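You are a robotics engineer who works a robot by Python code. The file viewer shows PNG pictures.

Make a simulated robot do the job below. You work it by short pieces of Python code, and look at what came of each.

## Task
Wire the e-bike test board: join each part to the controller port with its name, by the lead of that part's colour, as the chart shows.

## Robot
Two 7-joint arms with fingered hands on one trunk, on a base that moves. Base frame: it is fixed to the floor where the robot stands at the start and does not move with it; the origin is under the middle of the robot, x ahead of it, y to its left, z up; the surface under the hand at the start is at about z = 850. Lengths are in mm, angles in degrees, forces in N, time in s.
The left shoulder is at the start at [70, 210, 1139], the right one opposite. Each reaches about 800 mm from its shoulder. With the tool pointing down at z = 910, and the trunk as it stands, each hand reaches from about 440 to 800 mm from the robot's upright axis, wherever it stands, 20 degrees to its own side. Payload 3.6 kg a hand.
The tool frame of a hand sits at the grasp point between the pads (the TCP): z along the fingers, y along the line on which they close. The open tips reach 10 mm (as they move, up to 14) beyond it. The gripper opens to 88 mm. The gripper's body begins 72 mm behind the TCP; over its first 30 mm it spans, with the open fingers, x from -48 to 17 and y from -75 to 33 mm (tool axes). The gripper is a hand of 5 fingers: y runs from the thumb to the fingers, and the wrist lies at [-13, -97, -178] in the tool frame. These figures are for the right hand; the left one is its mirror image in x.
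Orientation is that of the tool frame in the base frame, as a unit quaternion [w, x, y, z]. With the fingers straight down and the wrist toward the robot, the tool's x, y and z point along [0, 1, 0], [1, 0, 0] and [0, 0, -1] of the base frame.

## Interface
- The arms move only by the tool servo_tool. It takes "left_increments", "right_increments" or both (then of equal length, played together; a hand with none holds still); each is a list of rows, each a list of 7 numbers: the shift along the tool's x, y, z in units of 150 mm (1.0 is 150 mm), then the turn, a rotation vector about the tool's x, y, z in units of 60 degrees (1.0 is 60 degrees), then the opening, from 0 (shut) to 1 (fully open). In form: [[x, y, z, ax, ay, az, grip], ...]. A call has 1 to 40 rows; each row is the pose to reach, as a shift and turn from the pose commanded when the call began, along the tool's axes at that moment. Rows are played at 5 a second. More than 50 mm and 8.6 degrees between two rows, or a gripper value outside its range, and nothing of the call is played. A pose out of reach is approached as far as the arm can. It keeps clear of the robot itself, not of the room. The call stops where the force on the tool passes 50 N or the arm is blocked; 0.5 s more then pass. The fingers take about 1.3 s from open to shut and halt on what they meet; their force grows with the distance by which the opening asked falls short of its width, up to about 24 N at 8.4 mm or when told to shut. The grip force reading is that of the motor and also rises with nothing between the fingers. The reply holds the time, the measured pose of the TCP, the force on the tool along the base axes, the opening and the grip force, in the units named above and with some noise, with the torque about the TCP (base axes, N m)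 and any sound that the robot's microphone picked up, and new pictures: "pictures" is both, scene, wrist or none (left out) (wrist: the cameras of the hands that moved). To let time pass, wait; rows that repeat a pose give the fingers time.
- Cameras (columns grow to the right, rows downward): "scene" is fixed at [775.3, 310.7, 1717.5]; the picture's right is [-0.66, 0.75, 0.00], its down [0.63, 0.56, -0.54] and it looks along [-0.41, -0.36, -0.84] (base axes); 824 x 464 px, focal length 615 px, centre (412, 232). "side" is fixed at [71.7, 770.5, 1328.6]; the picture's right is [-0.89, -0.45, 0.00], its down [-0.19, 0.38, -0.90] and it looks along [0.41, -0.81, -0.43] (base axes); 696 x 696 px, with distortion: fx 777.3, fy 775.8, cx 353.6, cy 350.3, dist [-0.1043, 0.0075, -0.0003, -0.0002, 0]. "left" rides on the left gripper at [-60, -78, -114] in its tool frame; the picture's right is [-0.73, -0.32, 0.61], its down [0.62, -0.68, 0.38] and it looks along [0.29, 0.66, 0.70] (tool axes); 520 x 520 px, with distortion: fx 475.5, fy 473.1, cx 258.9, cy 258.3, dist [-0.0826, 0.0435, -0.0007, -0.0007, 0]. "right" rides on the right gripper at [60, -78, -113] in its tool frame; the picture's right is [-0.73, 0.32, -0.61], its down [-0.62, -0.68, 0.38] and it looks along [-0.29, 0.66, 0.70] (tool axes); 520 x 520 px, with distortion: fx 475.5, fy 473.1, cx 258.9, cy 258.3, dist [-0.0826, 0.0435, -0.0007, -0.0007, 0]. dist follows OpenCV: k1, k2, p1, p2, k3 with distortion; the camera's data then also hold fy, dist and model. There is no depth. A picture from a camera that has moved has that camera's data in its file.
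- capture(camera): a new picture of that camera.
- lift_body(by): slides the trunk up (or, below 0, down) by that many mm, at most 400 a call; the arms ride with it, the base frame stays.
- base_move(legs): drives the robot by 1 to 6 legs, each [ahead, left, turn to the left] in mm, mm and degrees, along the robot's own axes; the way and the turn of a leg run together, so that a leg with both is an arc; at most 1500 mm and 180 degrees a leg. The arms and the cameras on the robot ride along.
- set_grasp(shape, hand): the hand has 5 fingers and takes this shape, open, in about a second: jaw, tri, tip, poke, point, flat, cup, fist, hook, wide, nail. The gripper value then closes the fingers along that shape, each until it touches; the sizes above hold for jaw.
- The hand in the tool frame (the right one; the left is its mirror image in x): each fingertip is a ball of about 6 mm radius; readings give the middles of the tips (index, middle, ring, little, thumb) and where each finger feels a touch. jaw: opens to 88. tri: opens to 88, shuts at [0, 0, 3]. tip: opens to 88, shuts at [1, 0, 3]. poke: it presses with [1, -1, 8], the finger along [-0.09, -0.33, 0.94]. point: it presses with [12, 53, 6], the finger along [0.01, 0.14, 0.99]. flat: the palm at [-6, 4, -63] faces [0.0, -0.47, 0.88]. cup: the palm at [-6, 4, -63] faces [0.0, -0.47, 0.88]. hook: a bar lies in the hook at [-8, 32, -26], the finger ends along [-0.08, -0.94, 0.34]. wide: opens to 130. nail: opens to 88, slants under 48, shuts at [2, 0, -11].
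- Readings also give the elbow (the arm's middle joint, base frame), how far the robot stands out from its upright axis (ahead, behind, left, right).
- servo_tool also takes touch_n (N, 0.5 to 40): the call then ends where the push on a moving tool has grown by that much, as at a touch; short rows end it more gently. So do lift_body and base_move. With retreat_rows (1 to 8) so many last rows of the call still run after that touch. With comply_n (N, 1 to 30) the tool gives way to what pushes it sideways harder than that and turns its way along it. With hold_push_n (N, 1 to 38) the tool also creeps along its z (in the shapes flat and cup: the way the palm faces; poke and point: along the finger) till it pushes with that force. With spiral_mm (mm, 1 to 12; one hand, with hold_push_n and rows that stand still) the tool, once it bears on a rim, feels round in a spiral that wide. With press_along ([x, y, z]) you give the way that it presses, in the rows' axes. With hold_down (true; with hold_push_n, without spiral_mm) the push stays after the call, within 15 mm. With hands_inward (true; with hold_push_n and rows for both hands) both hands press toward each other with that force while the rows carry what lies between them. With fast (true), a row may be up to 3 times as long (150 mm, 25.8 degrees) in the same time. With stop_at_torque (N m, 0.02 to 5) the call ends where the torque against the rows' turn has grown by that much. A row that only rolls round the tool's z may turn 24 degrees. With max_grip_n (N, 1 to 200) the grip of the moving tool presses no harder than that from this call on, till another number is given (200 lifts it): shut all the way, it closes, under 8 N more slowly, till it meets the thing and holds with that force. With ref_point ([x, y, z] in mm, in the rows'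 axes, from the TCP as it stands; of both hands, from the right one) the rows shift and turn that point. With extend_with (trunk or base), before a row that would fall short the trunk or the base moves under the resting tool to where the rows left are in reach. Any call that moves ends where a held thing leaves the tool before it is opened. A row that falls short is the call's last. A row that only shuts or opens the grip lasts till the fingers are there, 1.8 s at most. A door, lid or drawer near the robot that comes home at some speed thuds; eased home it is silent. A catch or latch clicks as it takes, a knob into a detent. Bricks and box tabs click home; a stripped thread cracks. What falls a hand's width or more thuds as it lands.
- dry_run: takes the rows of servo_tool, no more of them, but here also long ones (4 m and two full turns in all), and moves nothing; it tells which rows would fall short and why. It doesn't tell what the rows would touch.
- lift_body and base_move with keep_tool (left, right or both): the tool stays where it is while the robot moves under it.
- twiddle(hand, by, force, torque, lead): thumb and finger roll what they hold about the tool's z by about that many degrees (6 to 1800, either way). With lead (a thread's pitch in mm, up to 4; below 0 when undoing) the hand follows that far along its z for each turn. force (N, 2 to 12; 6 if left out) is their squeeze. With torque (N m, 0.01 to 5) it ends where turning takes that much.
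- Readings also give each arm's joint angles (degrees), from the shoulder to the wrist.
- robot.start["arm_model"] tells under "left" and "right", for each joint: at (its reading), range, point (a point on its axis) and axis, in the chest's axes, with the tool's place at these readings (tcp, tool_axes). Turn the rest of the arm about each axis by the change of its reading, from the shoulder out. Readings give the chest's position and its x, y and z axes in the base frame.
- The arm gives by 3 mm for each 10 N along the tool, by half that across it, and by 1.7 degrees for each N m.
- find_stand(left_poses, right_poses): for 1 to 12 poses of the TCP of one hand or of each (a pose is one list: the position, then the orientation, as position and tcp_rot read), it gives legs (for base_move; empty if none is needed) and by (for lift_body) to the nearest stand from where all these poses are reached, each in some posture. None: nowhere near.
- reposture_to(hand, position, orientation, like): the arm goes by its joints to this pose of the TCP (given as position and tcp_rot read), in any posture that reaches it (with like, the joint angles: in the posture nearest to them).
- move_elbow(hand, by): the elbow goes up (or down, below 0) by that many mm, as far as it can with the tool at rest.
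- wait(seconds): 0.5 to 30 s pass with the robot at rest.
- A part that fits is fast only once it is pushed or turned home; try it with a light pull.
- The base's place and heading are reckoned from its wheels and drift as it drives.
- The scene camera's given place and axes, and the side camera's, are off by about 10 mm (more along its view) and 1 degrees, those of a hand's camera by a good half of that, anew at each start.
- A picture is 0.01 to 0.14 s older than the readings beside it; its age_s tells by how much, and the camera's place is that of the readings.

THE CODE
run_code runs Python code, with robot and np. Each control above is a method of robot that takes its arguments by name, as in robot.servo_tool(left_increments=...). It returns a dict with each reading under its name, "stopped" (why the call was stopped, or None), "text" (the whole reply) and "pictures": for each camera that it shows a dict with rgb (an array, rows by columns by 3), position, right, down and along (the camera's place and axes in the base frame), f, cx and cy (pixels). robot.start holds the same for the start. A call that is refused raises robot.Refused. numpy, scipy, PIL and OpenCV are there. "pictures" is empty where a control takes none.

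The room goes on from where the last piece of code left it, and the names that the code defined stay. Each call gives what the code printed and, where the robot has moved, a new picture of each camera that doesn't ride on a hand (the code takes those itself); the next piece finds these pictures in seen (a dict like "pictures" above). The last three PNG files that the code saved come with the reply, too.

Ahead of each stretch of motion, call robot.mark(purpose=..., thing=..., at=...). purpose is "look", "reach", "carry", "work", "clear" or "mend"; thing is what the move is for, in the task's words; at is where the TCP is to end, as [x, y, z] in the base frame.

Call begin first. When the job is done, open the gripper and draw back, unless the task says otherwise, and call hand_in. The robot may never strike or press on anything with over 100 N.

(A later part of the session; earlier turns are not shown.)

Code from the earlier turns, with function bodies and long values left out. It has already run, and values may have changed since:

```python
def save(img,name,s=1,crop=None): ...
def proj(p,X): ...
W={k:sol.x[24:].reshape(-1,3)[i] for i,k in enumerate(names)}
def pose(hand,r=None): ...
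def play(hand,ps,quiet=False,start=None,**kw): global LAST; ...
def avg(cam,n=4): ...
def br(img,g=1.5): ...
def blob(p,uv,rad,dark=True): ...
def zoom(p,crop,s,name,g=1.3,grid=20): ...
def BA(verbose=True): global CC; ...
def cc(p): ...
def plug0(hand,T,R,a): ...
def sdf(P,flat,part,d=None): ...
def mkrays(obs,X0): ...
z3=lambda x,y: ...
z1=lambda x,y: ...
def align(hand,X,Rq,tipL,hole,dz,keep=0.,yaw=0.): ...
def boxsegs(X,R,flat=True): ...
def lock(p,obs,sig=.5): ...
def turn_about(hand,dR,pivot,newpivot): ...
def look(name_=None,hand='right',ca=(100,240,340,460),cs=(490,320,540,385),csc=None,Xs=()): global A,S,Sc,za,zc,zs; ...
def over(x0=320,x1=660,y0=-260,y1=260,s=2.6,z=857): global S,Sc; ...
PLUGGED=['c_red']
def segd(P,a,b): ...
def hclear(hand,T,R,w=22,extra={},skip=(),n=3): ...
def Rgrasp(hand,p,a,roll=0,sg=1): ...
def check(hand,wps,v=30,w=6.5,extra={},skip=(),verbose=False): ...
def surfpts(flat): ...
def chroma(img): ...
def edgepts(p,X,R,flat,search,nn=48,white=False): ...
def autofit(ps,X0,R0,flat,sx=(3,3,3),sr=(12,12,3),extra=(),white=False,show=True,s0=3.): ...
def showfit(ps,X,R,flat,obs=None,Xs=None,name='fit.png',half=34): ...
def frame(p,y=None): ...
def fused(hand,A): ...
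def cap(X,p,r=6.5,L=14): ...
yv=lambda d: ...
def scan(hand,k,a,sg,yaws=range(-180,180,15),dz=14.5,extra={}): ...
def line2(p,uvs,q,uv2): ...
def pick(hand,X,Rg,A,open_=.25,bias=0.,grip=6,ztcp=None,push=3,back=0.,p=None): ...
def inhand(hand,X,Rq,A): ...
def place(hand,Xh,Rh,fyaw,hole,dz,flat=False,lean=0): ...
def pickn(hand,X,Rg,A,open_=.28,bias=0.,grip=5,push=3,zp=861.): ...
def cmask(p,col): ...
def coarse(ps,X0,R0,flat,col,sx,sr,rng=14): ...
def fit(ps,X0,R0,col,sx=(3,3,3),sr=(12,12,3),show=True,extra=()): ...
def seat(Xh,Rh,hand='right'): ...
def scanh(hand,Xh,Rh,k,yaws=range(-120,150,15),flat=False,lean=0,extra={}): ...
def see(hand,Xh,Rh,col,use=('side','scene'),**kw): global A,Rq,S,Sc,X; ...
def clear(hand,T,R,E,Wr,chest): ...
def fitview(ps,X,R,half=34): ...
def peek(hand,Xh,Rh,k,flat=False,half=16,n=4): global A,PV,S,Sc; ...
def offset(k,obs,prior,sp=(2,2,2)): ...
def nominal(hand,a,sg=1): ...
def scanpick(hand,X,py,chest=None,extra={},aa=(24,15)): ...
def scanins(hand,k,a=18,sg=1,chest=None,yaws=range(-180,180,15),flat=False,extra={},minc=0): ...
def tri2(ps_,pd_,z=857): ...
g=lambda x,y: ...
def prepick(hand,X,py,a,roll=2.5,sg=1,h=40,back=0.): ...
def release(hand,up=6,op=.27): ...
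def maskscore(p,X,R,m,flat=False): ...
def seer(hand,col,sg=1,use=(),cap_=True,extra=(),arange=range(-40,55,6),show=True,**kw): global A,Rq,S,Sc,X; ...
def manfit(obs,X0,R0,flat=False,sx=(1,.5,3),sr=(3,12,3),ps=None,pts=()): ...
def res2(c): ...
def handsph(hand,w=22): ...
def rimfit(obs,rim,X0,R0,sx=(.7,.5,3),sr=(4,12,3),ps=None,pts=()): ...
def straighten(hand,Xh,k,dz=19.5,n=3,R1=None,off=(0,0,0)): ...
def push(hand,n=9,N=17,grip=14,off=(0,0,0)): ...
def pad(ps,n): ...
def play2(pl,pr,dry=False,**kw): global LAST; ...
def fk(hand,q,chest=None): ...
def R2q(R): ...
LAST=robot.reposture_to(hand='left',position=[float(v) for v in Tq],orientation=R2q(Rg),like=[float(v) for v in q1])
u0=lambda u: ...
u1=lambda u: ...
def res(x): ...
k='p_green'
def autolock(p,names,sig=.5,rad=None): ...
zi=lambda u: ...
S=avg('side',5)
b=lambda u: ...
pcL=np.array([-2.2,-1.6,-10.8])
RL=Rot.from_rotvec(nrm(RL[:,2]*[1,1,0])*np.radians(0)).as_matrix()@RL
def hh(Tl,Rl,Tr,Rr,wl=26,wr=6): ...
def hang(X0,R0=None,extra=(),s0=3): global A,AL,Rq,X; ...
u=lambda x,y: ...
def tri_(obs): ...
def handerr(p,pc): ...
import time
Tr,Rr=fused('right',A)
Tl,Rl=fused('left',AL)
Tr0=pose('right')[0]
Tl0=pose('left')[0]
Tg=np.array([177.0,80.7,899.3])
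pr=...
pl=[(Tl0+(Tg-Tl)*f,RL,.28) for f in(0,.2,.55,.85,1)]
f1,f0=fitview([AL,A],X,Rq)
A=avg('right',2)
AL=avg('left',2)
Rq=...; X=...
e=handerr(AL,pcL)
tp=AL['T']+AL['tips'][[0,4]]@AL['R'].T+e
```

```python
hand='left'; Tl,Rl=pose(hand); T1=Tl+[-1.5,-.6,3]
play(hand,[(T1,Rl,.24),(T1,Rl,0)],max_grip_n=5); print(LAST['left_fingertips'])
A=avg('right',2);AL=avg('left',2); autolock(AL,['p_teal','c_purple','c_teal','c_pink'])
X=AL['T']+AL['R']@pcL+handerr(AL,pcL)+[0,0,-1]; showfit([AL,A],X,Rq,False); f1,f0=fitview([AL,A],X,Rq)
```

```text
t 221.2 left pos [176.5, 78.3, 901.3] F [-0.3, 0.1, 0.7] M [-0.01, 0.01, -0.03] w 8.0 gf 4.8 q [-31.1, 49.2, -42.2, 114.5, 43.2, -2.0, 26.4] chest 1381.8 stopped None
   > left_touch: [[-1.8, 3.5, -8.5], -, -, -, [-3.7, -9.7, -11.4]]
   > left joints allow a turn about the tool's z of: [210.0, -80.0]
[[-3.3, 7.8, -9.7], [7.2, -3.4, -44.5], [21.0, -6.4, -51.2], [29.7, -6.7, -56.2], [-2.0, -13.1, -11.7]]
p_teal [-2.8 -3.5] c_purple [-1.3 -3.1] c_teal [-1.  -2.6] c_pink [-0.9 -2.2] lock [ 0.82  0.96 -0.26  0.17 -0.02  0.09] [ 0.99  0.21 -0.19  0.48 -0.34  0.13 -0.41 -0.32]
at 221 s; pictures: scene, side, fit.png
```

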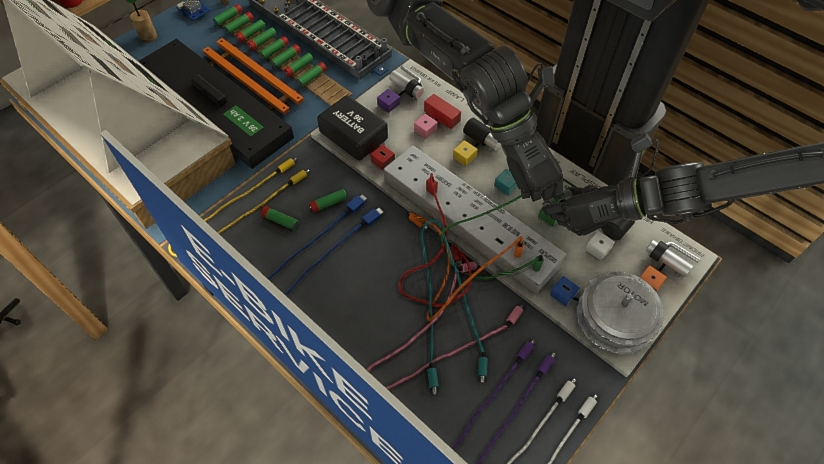

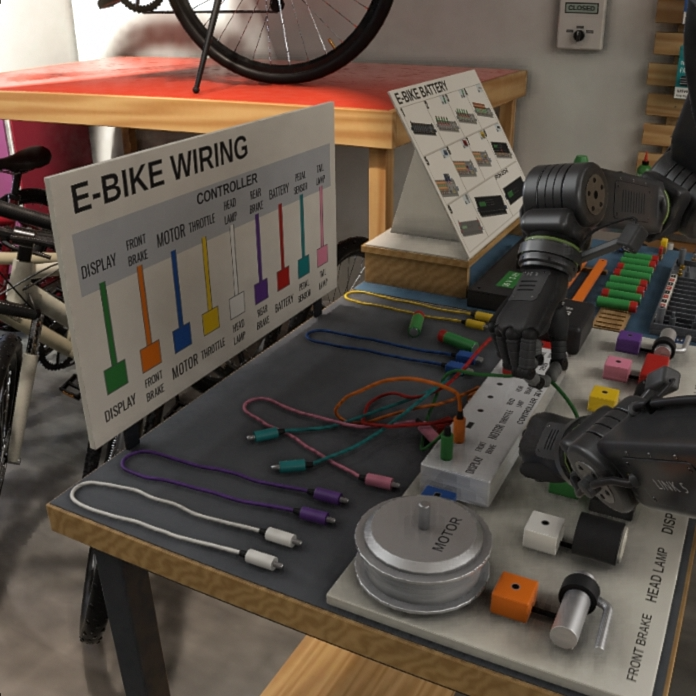

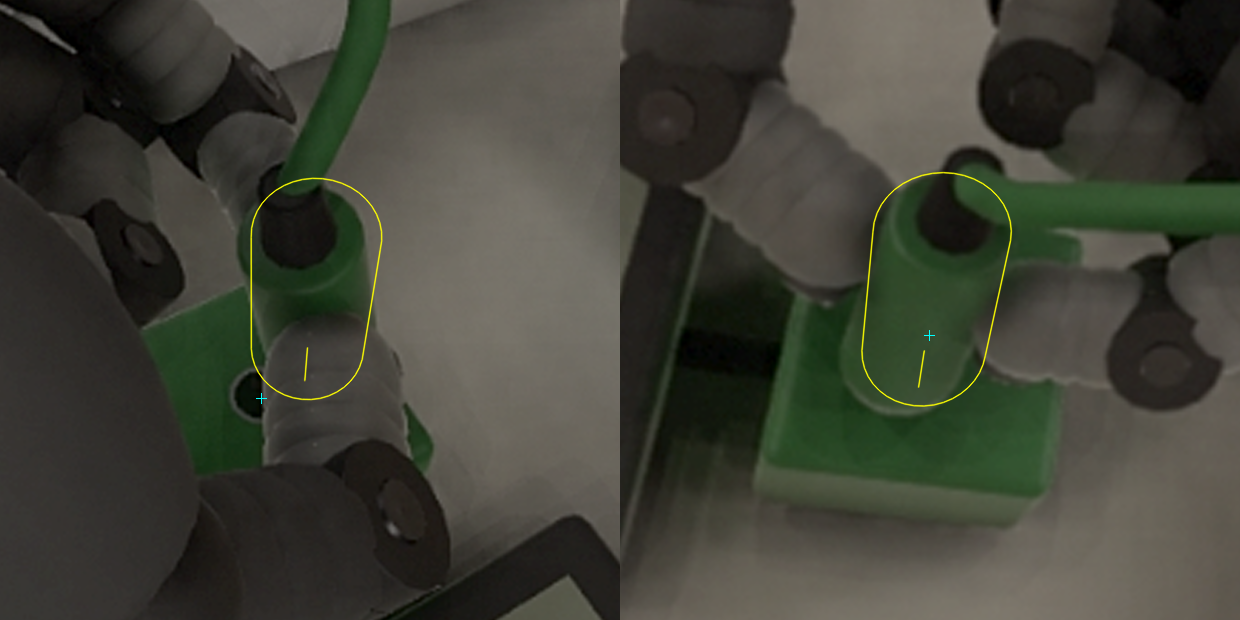

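```python
lock(A,{'p_green':np.array(f0(933,338))},.3)
X,Rq=manfit([(AL,'b',[f1(*u) for u in[(238,245),(248,295),(262,345),(364,235),(368,280),(373,322)]]),(A,'b',[f0(*u) for u in[(892,200),(870,280),(843,355),(853,392),(890,414),(935,404),(962,378),(1008,250),(925,175)]])],
   X,frame([-.05,-.15,-1.],np.array([0,1.,0])),sx=(2,2,2),sr=(8,8,3),ps=[AL,A],pts=[(AL,f1(300,238),-14.4,1.5),(A,f0(952,220),-14.4,1.5)])
print('ball-hole',X+21.3*Rq[:,2]-W[k]); e=handerr(AL,pcL)
tp=AL['T']+AL['tips'][[0,4]]@AL['R'].T+e; print(tp,tp.mean(0),e)
```

```text
lock [-0.23 -0.21 -0.01 -0.02  0.03 -0.02] [-0.06 -0.05]
manfit [ 0.69  0.43  1.49  3.91 -2.18 -0.  ] res [-0.9 -1.1 -2.5 -1.  -1.2 -0.4 -0.4 -3.2 -0.3  0.3  0.  -2.1  0.  -4.  -0.1  0.1  0.4  0.2  0.8] X [174.09  85.   907.04] axis [-0.01 -0.22 -0.98] tip [173.83  79.83 883.6 ]
ball-hole [-3.33 -6.92  1.1 ]
[[183.66  81.17 909.61]
 [163.83  88.16 910.  ]] [173.74  84.67 909.81] [-1.56 -0.22 -0.64]
at 221 s; pictures: fit.png
```

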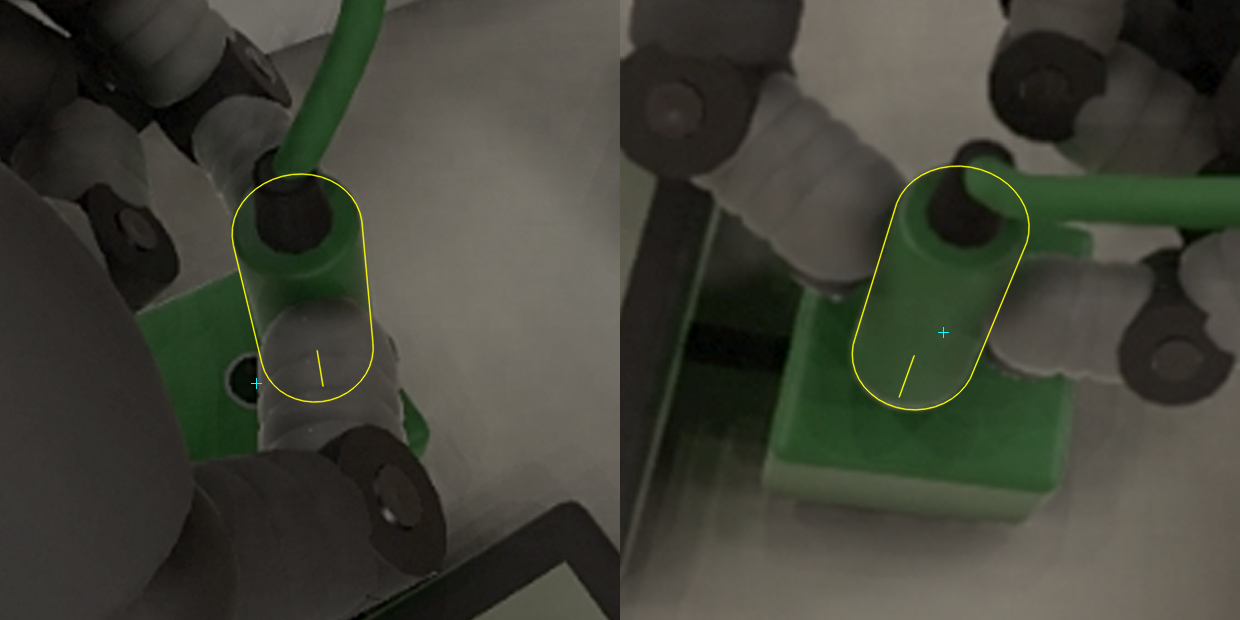

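```python
robot.mark(purpose='work',thing='green plug into the DISPLAY part',at=[178,81,890])
Tl,Rl=pose('left'); Tr,Rr=pose('right')
dl=np.array([3.6,6.6,0]); dr=np.array([3.5,4,0])
pl=[(Tl+dl*f+[0,0,z],Rl,0) for f,z in((.15,2),(.7,2.5),(1,1.5),(1,-.5),(1,-2.2))]
pr=[(Tr+dr*f+[0,0,z],Rr,0) for f,z in((.15,2),(.7,2.5),(1,1.5),(1,0),(1,-1))]
play2(pl,pr,touch_n=2.5); print(LAST['left_fingertips'])
A=avg('right',2);AL=avg('left',2); autolock(AL,['p_teal','c_purple','c_teal','c_pink'])
X=W[k]-21.3*Rq[:,2]+[0,0,.7]; showfit([AL,A],X,Rq,False); f1,f0=fitview([AL,A],X,Rq)
```

```text
t 223.1 left pos [179.0, 85.2, 899.1] F [1.2, -0.6, 0.9] M [0.02, -0.01, -0.03] w 7.2 gf 4.4 q [-29.5, 51.0, -43.7, 113.8, 44.2, -0.4, 27.2] chest 1381.8 stopped stopped in row 5 (left hand): the force on the tool changed by as much as was asked; the commanded pose now lies on the row's line, as far along as the tool got
   > left_touch: [[-1.3, 4.5, -7.5], -, -, -, [-3.4, -8.0, -10.9]]
   > left joints allow a turn about the tool's z of: [270.0, -80.0]
   > right joints allow a turn about the tool's z of: [30.0, -180.0]
   > stopped in row 5 (left hand): the force on the tool changed by as much as was asked; the commanded pose now lies on the row's line, as far along as the tool got
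t 223.1 right pos [216.8, 79.6, 966.4] F [0.4, -0.2, -0.6] M [-0.01, -0.01, 0.01] w 0.1 gf 3.1 q [10.7, 21.3, -65.7, 120.1, 31.1, -68.3, 5.7] chest 1381.8 stopped stopped in row 5 (left hand): the force on the tool changed by as much as was asked; the commanded pose now lies on the row's line, as far along as the tool got
   > left_touch: [[-1.3, 4.5, -7.5], -, -, -, [-3.4, -8.0, -10.9]]
   > left joints allow a turn about the tool's z of: [270.0, -80.0]
   > right joints allow a turn about the tool's z of: [30.0, -180.0]
   > stopped in row 5 (left hand): the force on the tool changed by as much as was asked; the commanded pose now lies on the row's line, as far along as the tool got
[[-3.7, 9.1, -9.8], [6.7, -2.6, -48.1], [20.8, -4.4, -53.2], [30.4, -5.8, -57.8], [-2.2, -12.8, -10.7]]
p_teal [-1.7 -3.7] c_purple [-0.2 -2.7] c_teal [-0.2 -2.6] c_pink [-0.2 -2.4] lock [ 0.44  1.01 -0.48  0.16  0.03  0.07] [ 1.02  0.49 -0.55 -0.13 -0.34  0.17 -0.29 -0.06]
at 223 s; pictures: scene, side, fit.png
```

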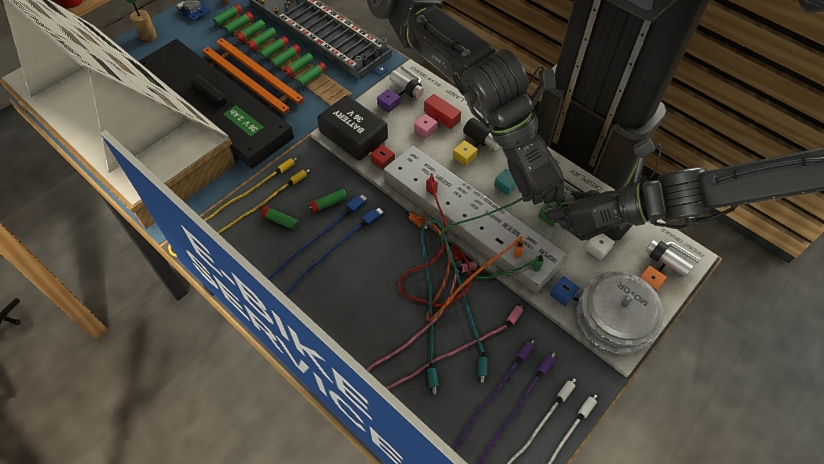

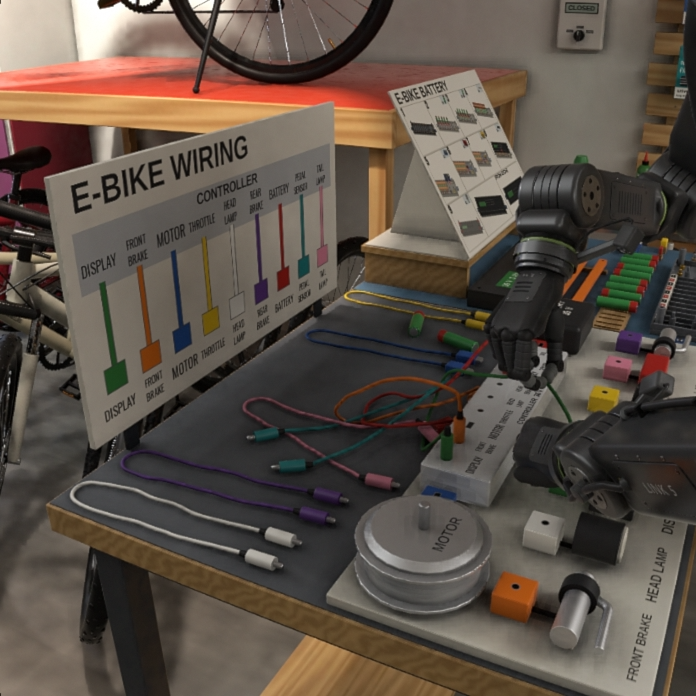

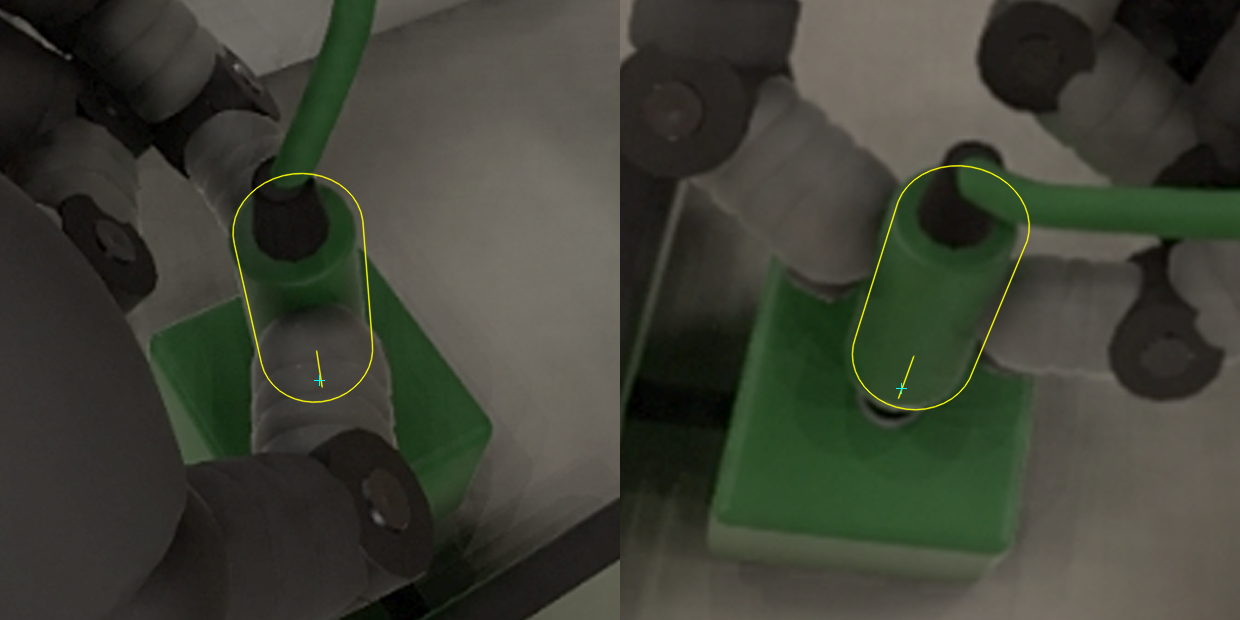

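```python
Tl,Rl=pose('left')
play('left',[(Tl+[.2,-2,-.5],Rl,0),(Tl+[.3,-4,-1.5],Rl,0),(Tl+[.3,-4,-4],Rl,0),(Tl+[.3,-4,-6.5],Rl,0)],max_grip_n=9); print(LAST['left_fingertips'])
A=avg('right',1);AL=avg('left',1)
X=W[k]+[0,0,19.5]; Rq=frame([0,0,-1.],np.array([0,1.,0])); showfit([AL,A],X,Rq,False)
```

```text
t 224.3 left pos [179.5, 82.4, 895.9] F [0.7, 0.2, 6.2] M [0.01, 0.01, -0.04] w 7.4 gf 8.8 q [-28.7, 49.8, -44.4, 112.8, 43.9, -0.5, 26.9] chest 1381.9 stopped None
   > left_touch: [[-0.6, 3.0, -7.0], -, -, -, [-2.5, -9.1, -9.2]]
   > left joints allow a turn about the tool's z of: [210.0, -80.0]
[[-4.2, 7.8, -10.7], [6.6, -1.8, -48.9], [21.3, -3.0, -55.1], [30.7, -4.6, -58.5], [-3.3, -13.4, -11.9]]
at 224 s; pictures: scene, side, fit.png
```

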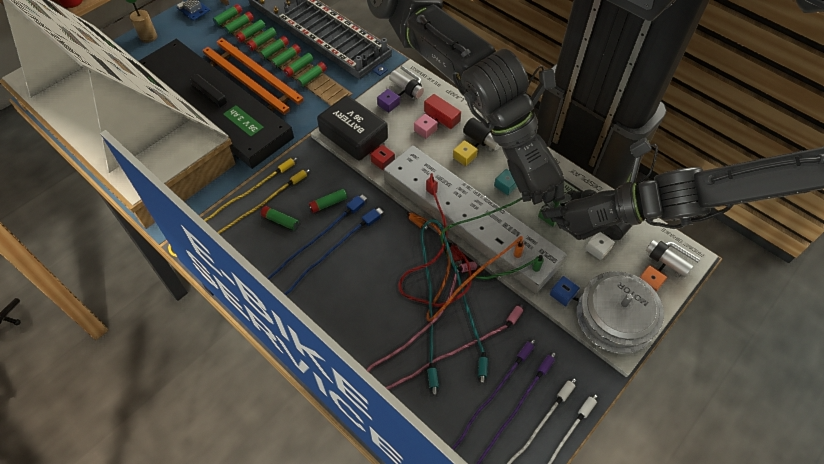

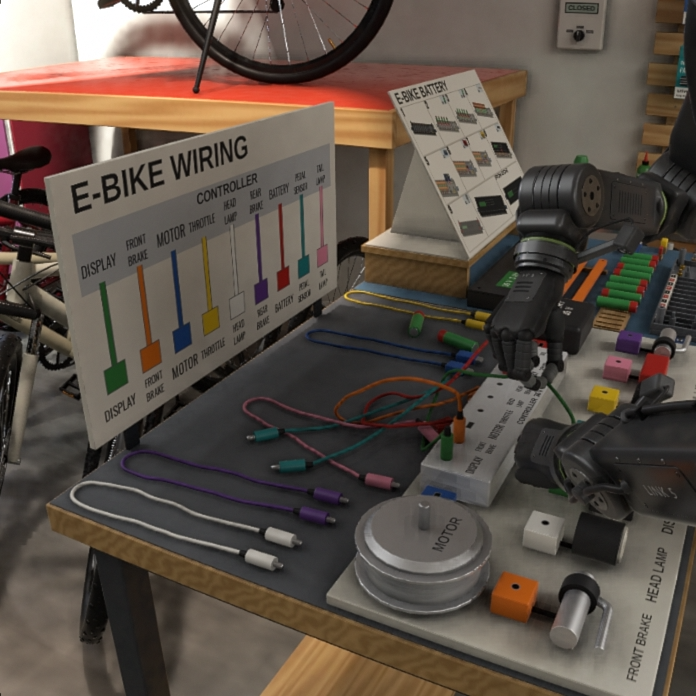

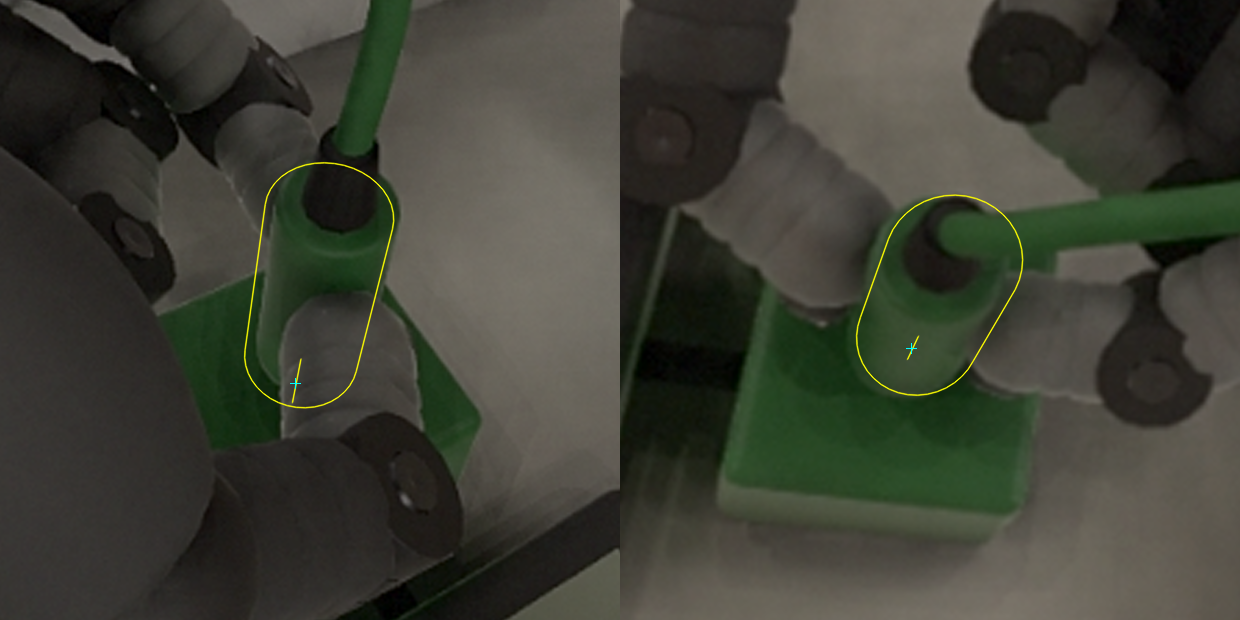

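```python
def shove(hand,dz=10,off=(0,0,0),grip=20,tn=16):
    T,R=pose(hand); o=np.array(off,float)
    r=play(hand,[(T+o+[0,0,-dz*f],R,0) for f in(.15,.55,1)],max_grip_n=grip,touch_n=tn)
    print(LAST[hand+'_fingertips']); return 'snap' in r['text']
ok=shove('left',10,(0,-.7,0)); print(ok)
A=avg('right',1);AL=avg('left',1)
X=W[k]+[0,0,14.4]; showfit([AL,A],X,Rq,False)
```

```text
t 225.4 left pos [180.2, 80.4, 887.6] F [3.2, 0.6, 14.9] M [0.02, -0.02, -0.02] w 8.2 gf 20.1 q [-26.6, 49.6, -46.7, 110.8, 44.1, 1.0, 27.2] chest 1381.9 stopped None
   > left_touch: [[-0.8, 4.2, -7.1], -, -, -, [-4.5, -8.6, -8.4]]
   > left joints allow a turn about the tool's z of: [210.0, -80.0]
   > heard: snap
[[-2.9, 8.5, -10.8], [6.6, -1.8, -48.9], [21.3, -3.0, -55.1], [30.7, -4.6, -58.5], [-5.5, -12.6, -12.8]]
True
at 225 s; pictures: scene, side, fit.png
```

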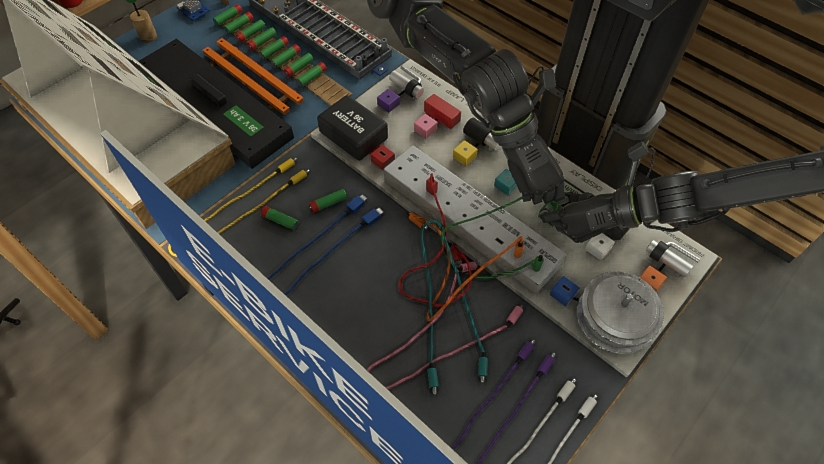

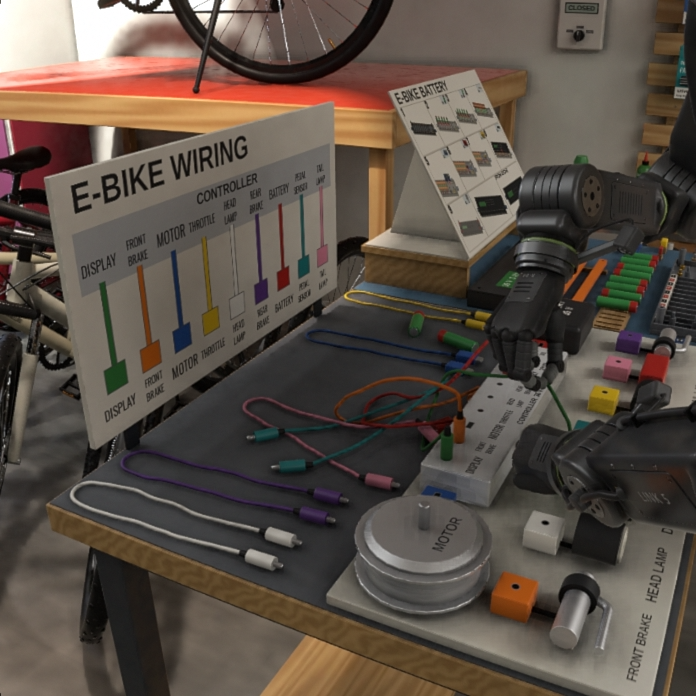

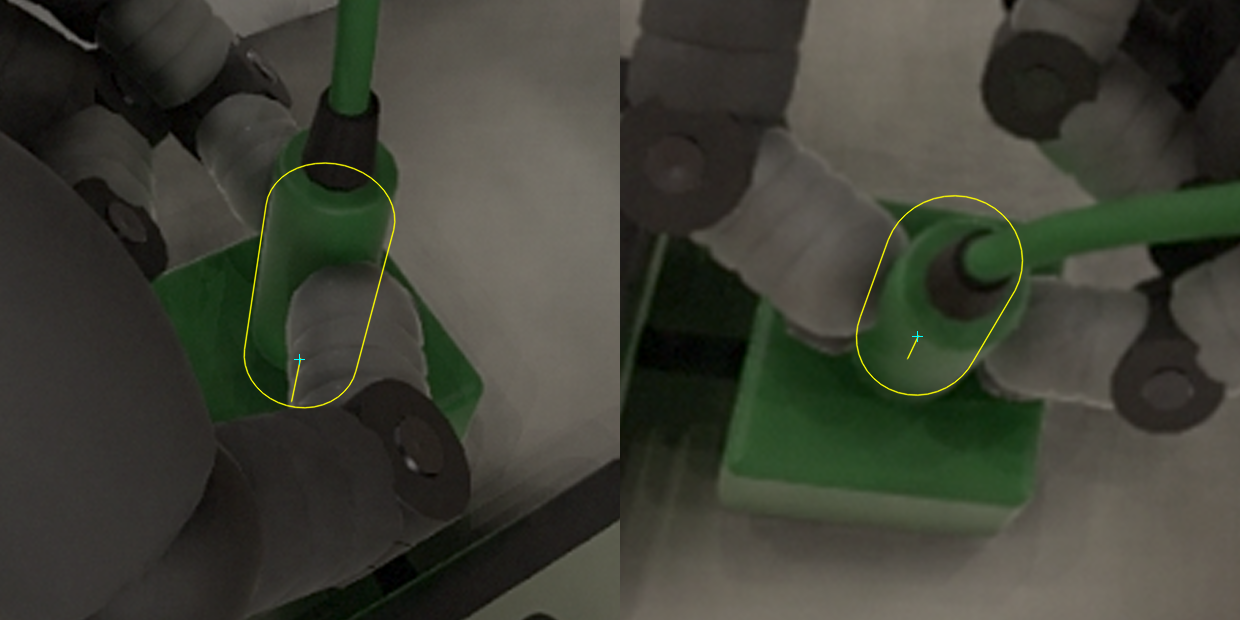

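```python
time.sleep(.3)
A=avg('right',2);AL=avg('left',2); autolock(AL,['p_teal','p_yellow','c_purple','c_teal','c_pink'])
showfit([AL,A],X,Rq,False,half=28); f1,f0=fitview([AL,A],X,Rq,half=28); print(AL['T'],cc(AL)['position'])
```

```text
p_teal [-0.4 -6.3] p_yellow [-0.1 -0.1] c_purple [ 1.  -4.2] c_teal [ 0.6 -3.7] c_pink [ 0.5 -3.4] lock [-0.14  1.59 -0.07  0.2  -0.05  0.34] [-0.08  3.59 -0.09 -5.72 -0.65  0.42  0.29  1.07  0.64  1.14]
[180.2  80.4 887.6] [ 115.92  140.87 1015.61]
at 225 s; pictures: fit.png
```

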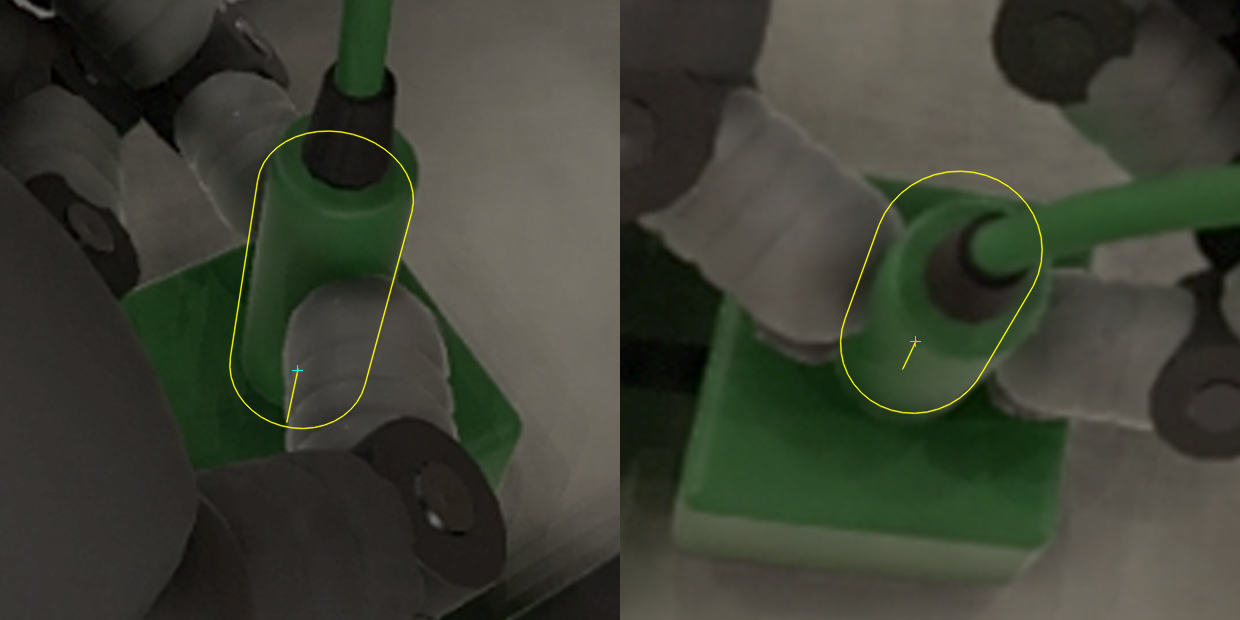

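```python
robot.mark(purpose='clear',thing='green plug and cord',at=[186,112,925])
Tl,Rl=pose('left'); Tr,Rr=pose('right')
pl=[(Tl+[0,0,4],Rl,0),(Tl+[0,0,7],Rl,.17),(Tl+[0,0,7],Rl,.3),(Tl+[0,0,7]-Rl[:,2]*14,Rl,.3),(Tl+[0,0,7]-Rl[:,2]*34,Rl,.3),(Tl+[0,0,7]-Rl[:,2]*42,Rl,.3)]
pr=[(Tr+[0,0,-3],Rr,0),(Tr+[2,-3,-6],Rr,.15),(Tr+[3,-5,-6],Rr,.3),(Tr+[4,-6,-2],Rr,.3),(Tr+[8,-10,10],Rr,.3),(Tr+[12,-14,20],Rr,.3)]
play2(pl,pr)
A=avg('right',2);AL=avg('left',2); Sc=avg('scene',5); autolock(AL,['p_teal','p_yellow','c_purple','c_teal','c_pink'])
showfit([AL,A,Sc],X,Rq,False,half=28)
```

```text
t 227.2 left pos [186.1, 112.4, 918.1] F [0.6, -0.9, 0.8] M [-0.02, -0.03, 0.01] w 27.4 gf 0.1 q [-30.2, 57.6, -42.5, 117.2, 46.2, 1.5, 29.5] chest 1381.8 stopped None
   > left joints allow a turn about the tool's z of: [280.0, -70.0]
   > right joints allow a turn about the tool's z of: [20.0, -210.0]
t 227.2 right pos [230.4, 65.4, 986.8] F [0.1, 0.4, -0.8] M [0.0, 0.01, 0.01] w 26.2 gf 0.0 q [12.7, 23.3, -63.5, 123.6, 34.7, -70.9, 6.0] chest 1381.8 stopped None
   > left joints allow a turn about the tool's z of: [280.0, -70.0]
   > right joints allow a turn about the tool's z of: [20.0, -210.0]
p_teal [-1.  -3.4] p_yellow [-0.  0.] c_purple [ 0.6 -2.9] c_teal [ 0.6 -2.6] c_pink [ 0.8 -2.3] lock [0.32 0.84 0.02 0.21 0.04 0.26] [ 0.82  1.86 -0.12 -3.51 -0.5   0.55 -0.08  0.89 -0.2   0.7 ]
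at 227 s; pictures: scene, side, fit.png
```

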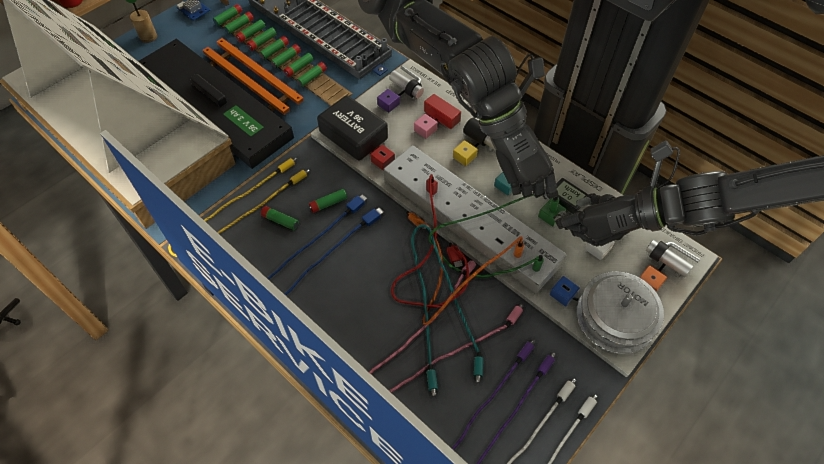

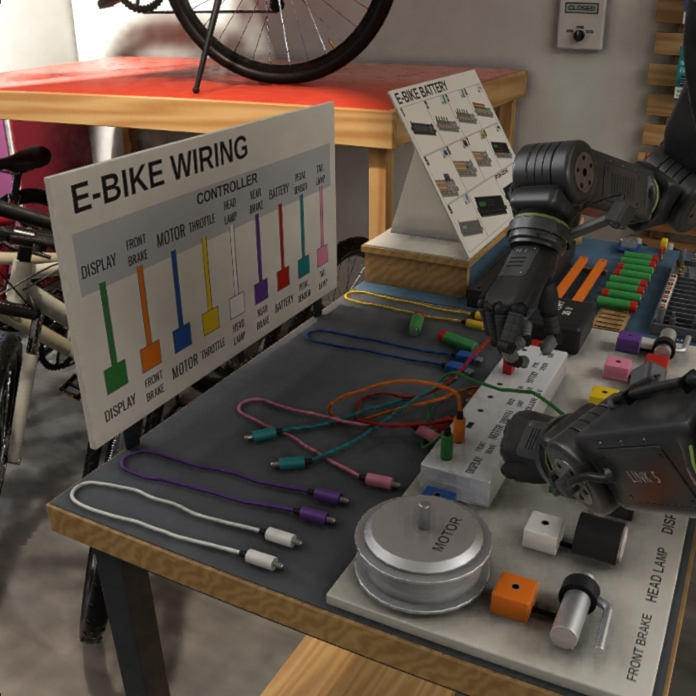

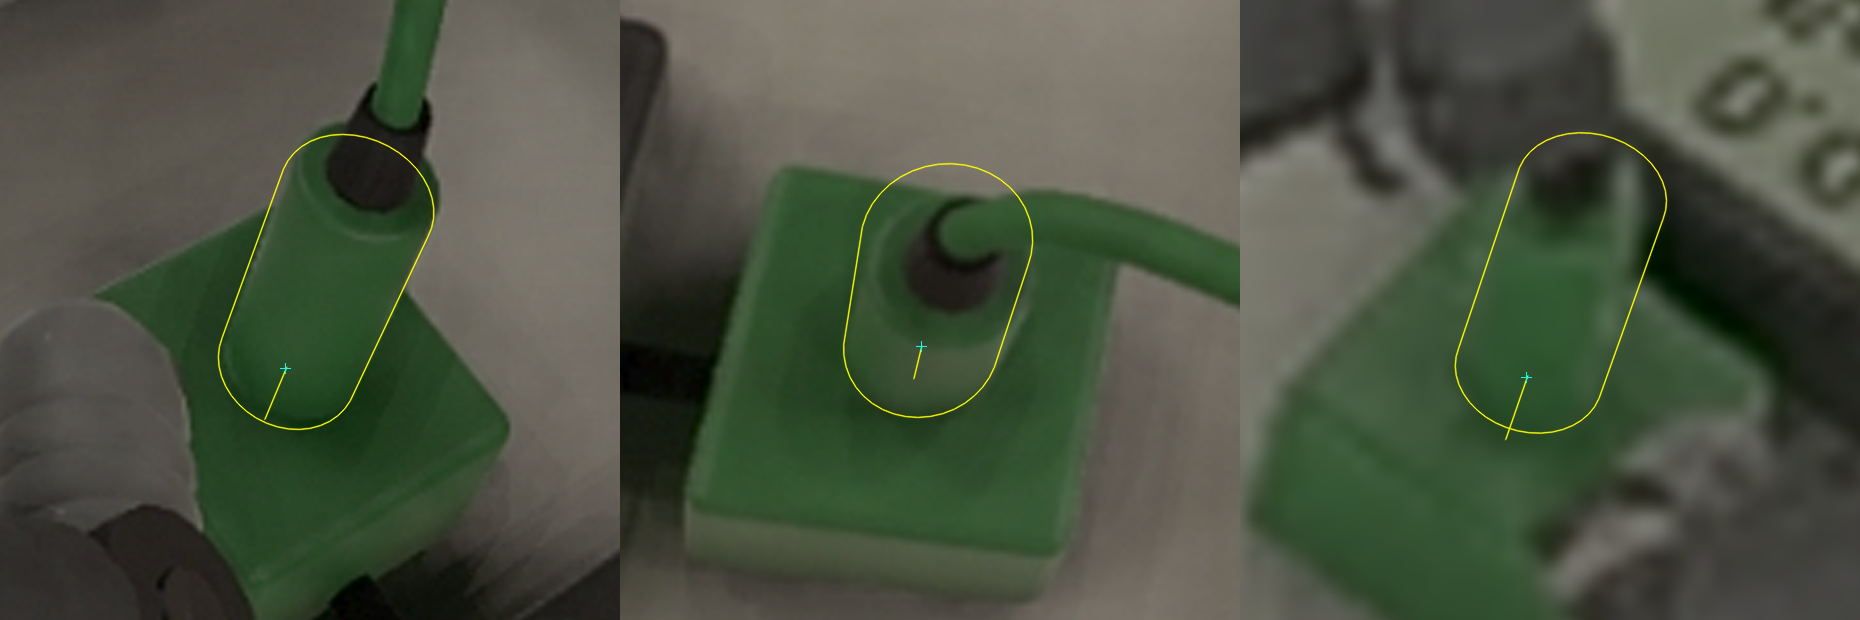

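```python
PLUGGED.append('p_green')
over(320,660,-260,260,2.6); save(br(AL['rgb']),'a.png',2)
```

```text
at 227 s; pictures: s.png, sd.png, a.png
```

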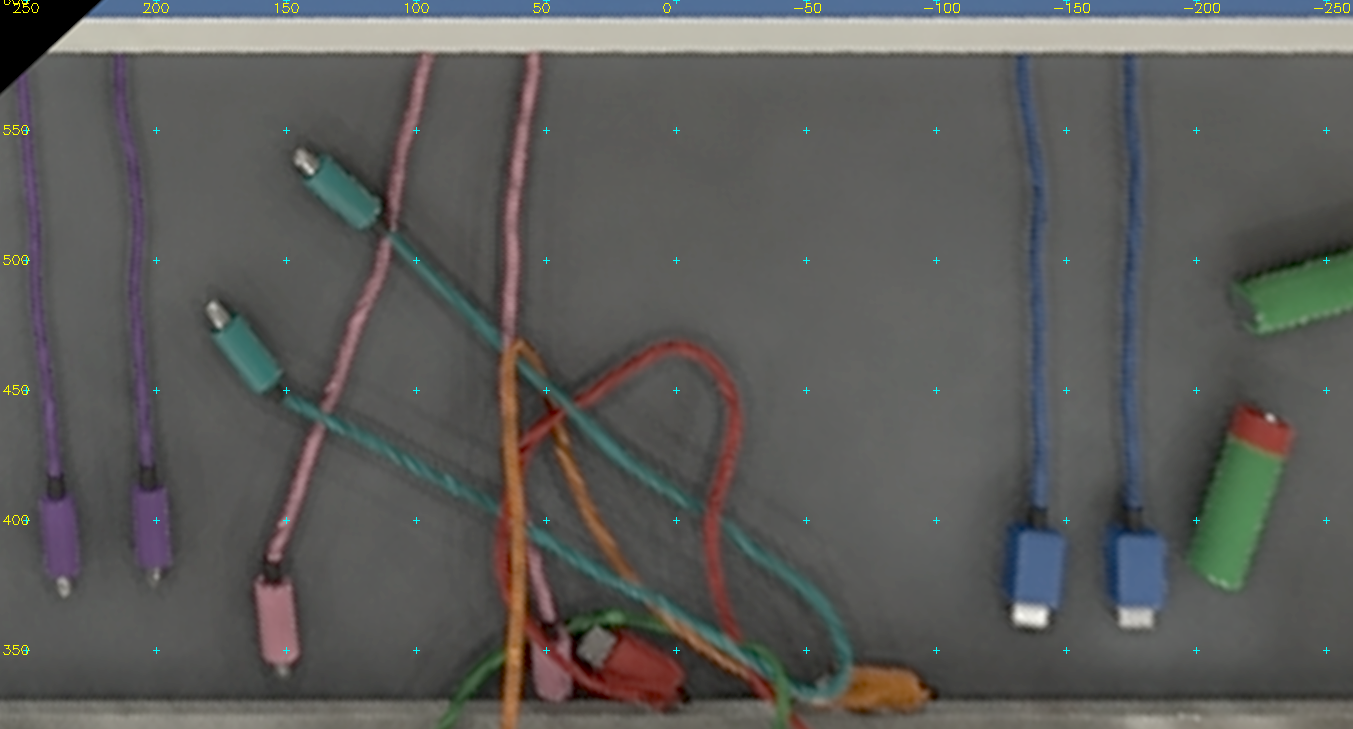

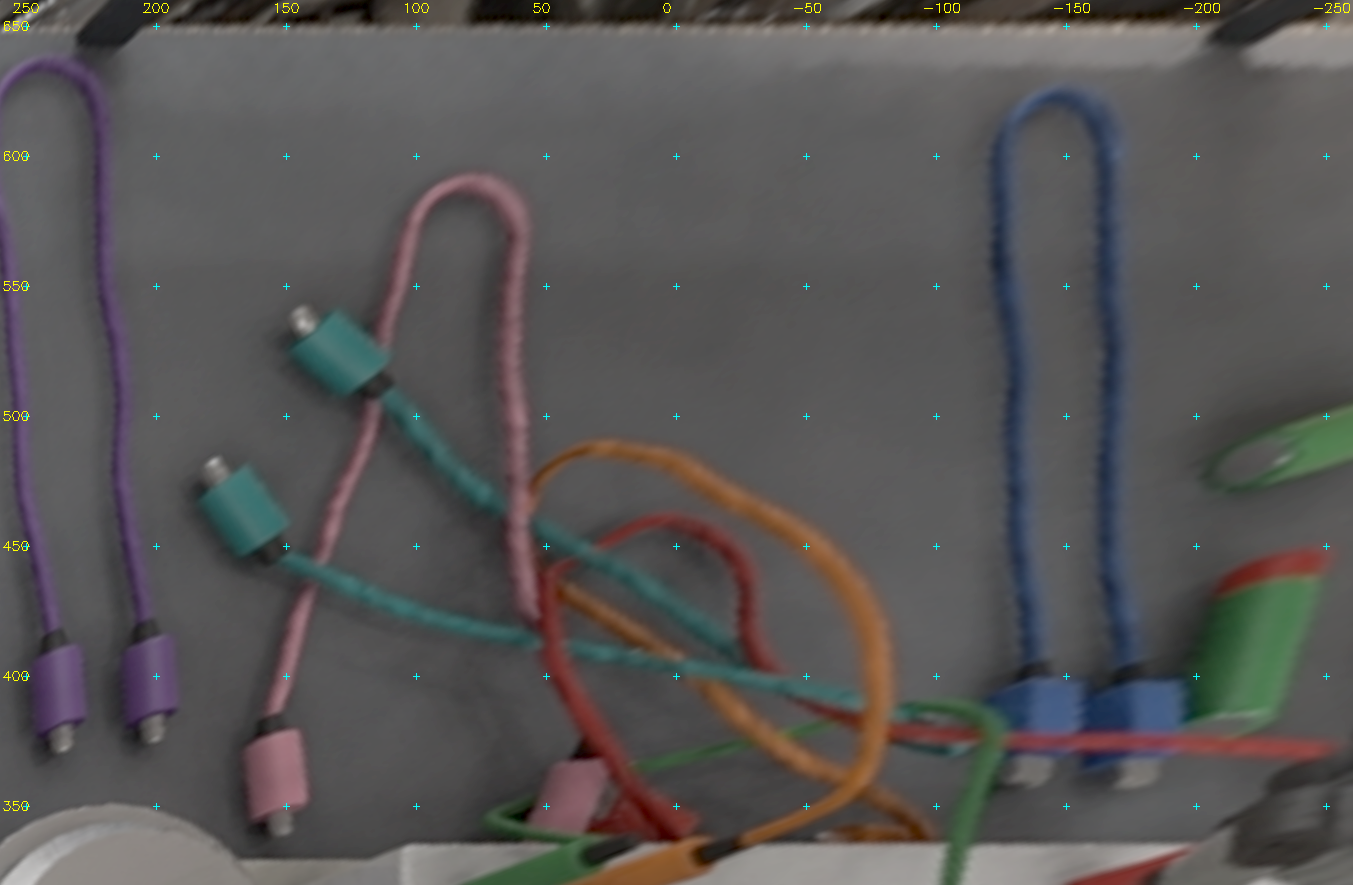

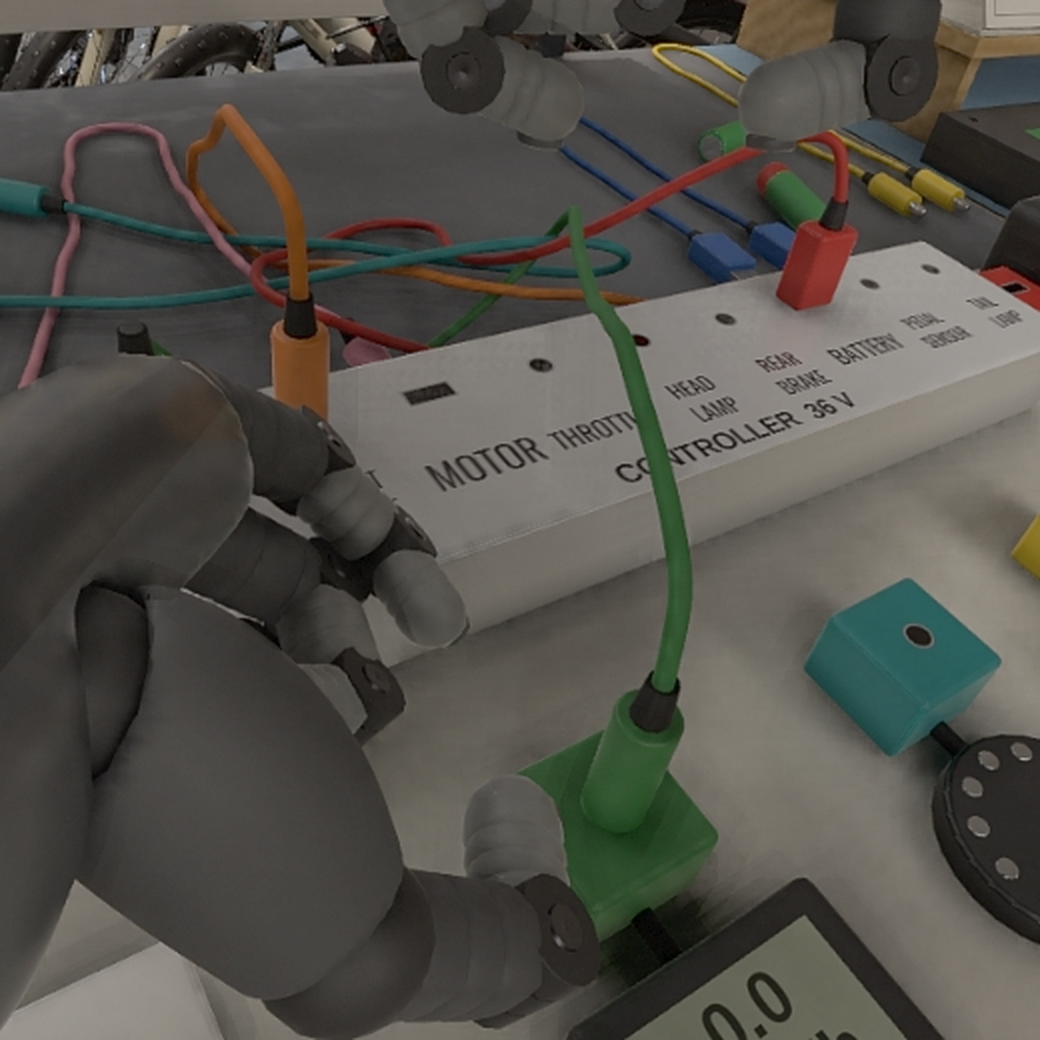

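```python
def curve3(ps_,pd_,n=12,z=857):
    """polylines as seen in the scene and side top views (x,y) -> 3D points"""
    def dens(P,m=200):
        P=np.array(P,float); s=np.r_[0,np.cumsum(np.linalg.norm(np.diff(P,axis=0),axis=1))]; t=np.linspace(0,s[-1],m); return np.c_[np.interp(t,s,P[:,0]),np.interp(t,s,P[:,1])]
    a=dens(ps_); b=dens(pd_); o1=cc(Sc)['position']; o2=cc(S)['position']
    d1=np.c_[a,np.full(len(a),z)]-o1; d2=np.c_[b,np.full(len(b),z)]-o2; d1/=np.linalg.norm(d1,axis=1)[:,None]; d2/=np.linalg.norm(d2,axis=1)[:,None]
    N=np.cross(d1[:,None],d2[None]); E=np.abs(N@(o2-o1))/np.linalg.norm(N,axis=2)
    C=E.copy()
    for i in range(len(a)):
        for j in range(len(b)):
            if i or j: C[i,j]+=min(C[i-1,j] if i else 1e9,C[i,j-1] if j else 1e9,C[i-1,j-1] if i and j else 1e9)
    i,j=len(a)-1,len(b)-1; pr=[]
    while i or j:
        pr.append((i,j)); i,j=min([(i-1,j-1),(i-1,j),(i,j-1)],key=lambda t:C[t] if min(t)>=0 else 1e18)
    pr=pr[::-1]; out=[]
    for i,j in [pr[int(t)] for t in np.linspace(0,len(pr)-1,n)]:
        t=np.linalg.lstsq(np.c_[d1[i],-d2[j]],o2-o1,rcond=None)[0]; out.append(np.r_[(o1+d1[i]*t[0]+o2+d2[j]*t[1])/2,E[i,j]])
    return np.array(out)
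fs=lambda L:[(600-y/2.6,260-x/2.6) for x,y in L]; fd=lambda L:[(660-y/2.6,260-x/2.6) for x,y in L]
O=curve3(fs([(511,725),(516,600),(515,500),(508,400),(510,360),(520,345),(537,365),(555,420),(575,480),(605,550),(640,595),(700,645),(760,680)]),
         fd([(872,740),(882,680),(865,610),(820,545),(730,490),(670,455),(610,445),(560,460),(533,495),(535,550),(565,590),(640,640),(700,685),(770,745),(850,785)]),20)
print(O.round())
Z2=zoom(Sc,(370,200,520,350),7,'b.png',1.6); Z3=zoom(S,(290,350,480,470),7,'c.png',1.6)
```

```text
[[340.  71. 926.  36.]
 [351.  77. 935.  24.]
 [362.  85. 943.   8.]
 [376.  88. 943.   0.]
 [391.  85. 936.   0.]
 [404.  82. 928.   0.]
 [419.  79. 919.   0.]
 [434.  77. 910.   0.]
 [449.  76. 900.   0.]
 [463.  72. 885.   0.]
 [471.  63. 869.   0.]
 [460.  54. 856.   0.]
 [441.  47. 856.   0.]
 [424.  42. 862.   0.]
 [408.  37. 869.   0.]
 [393.  31. 874.   0.]
 [379.  19. 877.   0.]
 [366.   4. 877.   1.]
 [356. -12. 877.   1.]
 [346. -26. 878.   5.]]
at 227 s; pictures: b.png, c.png
```

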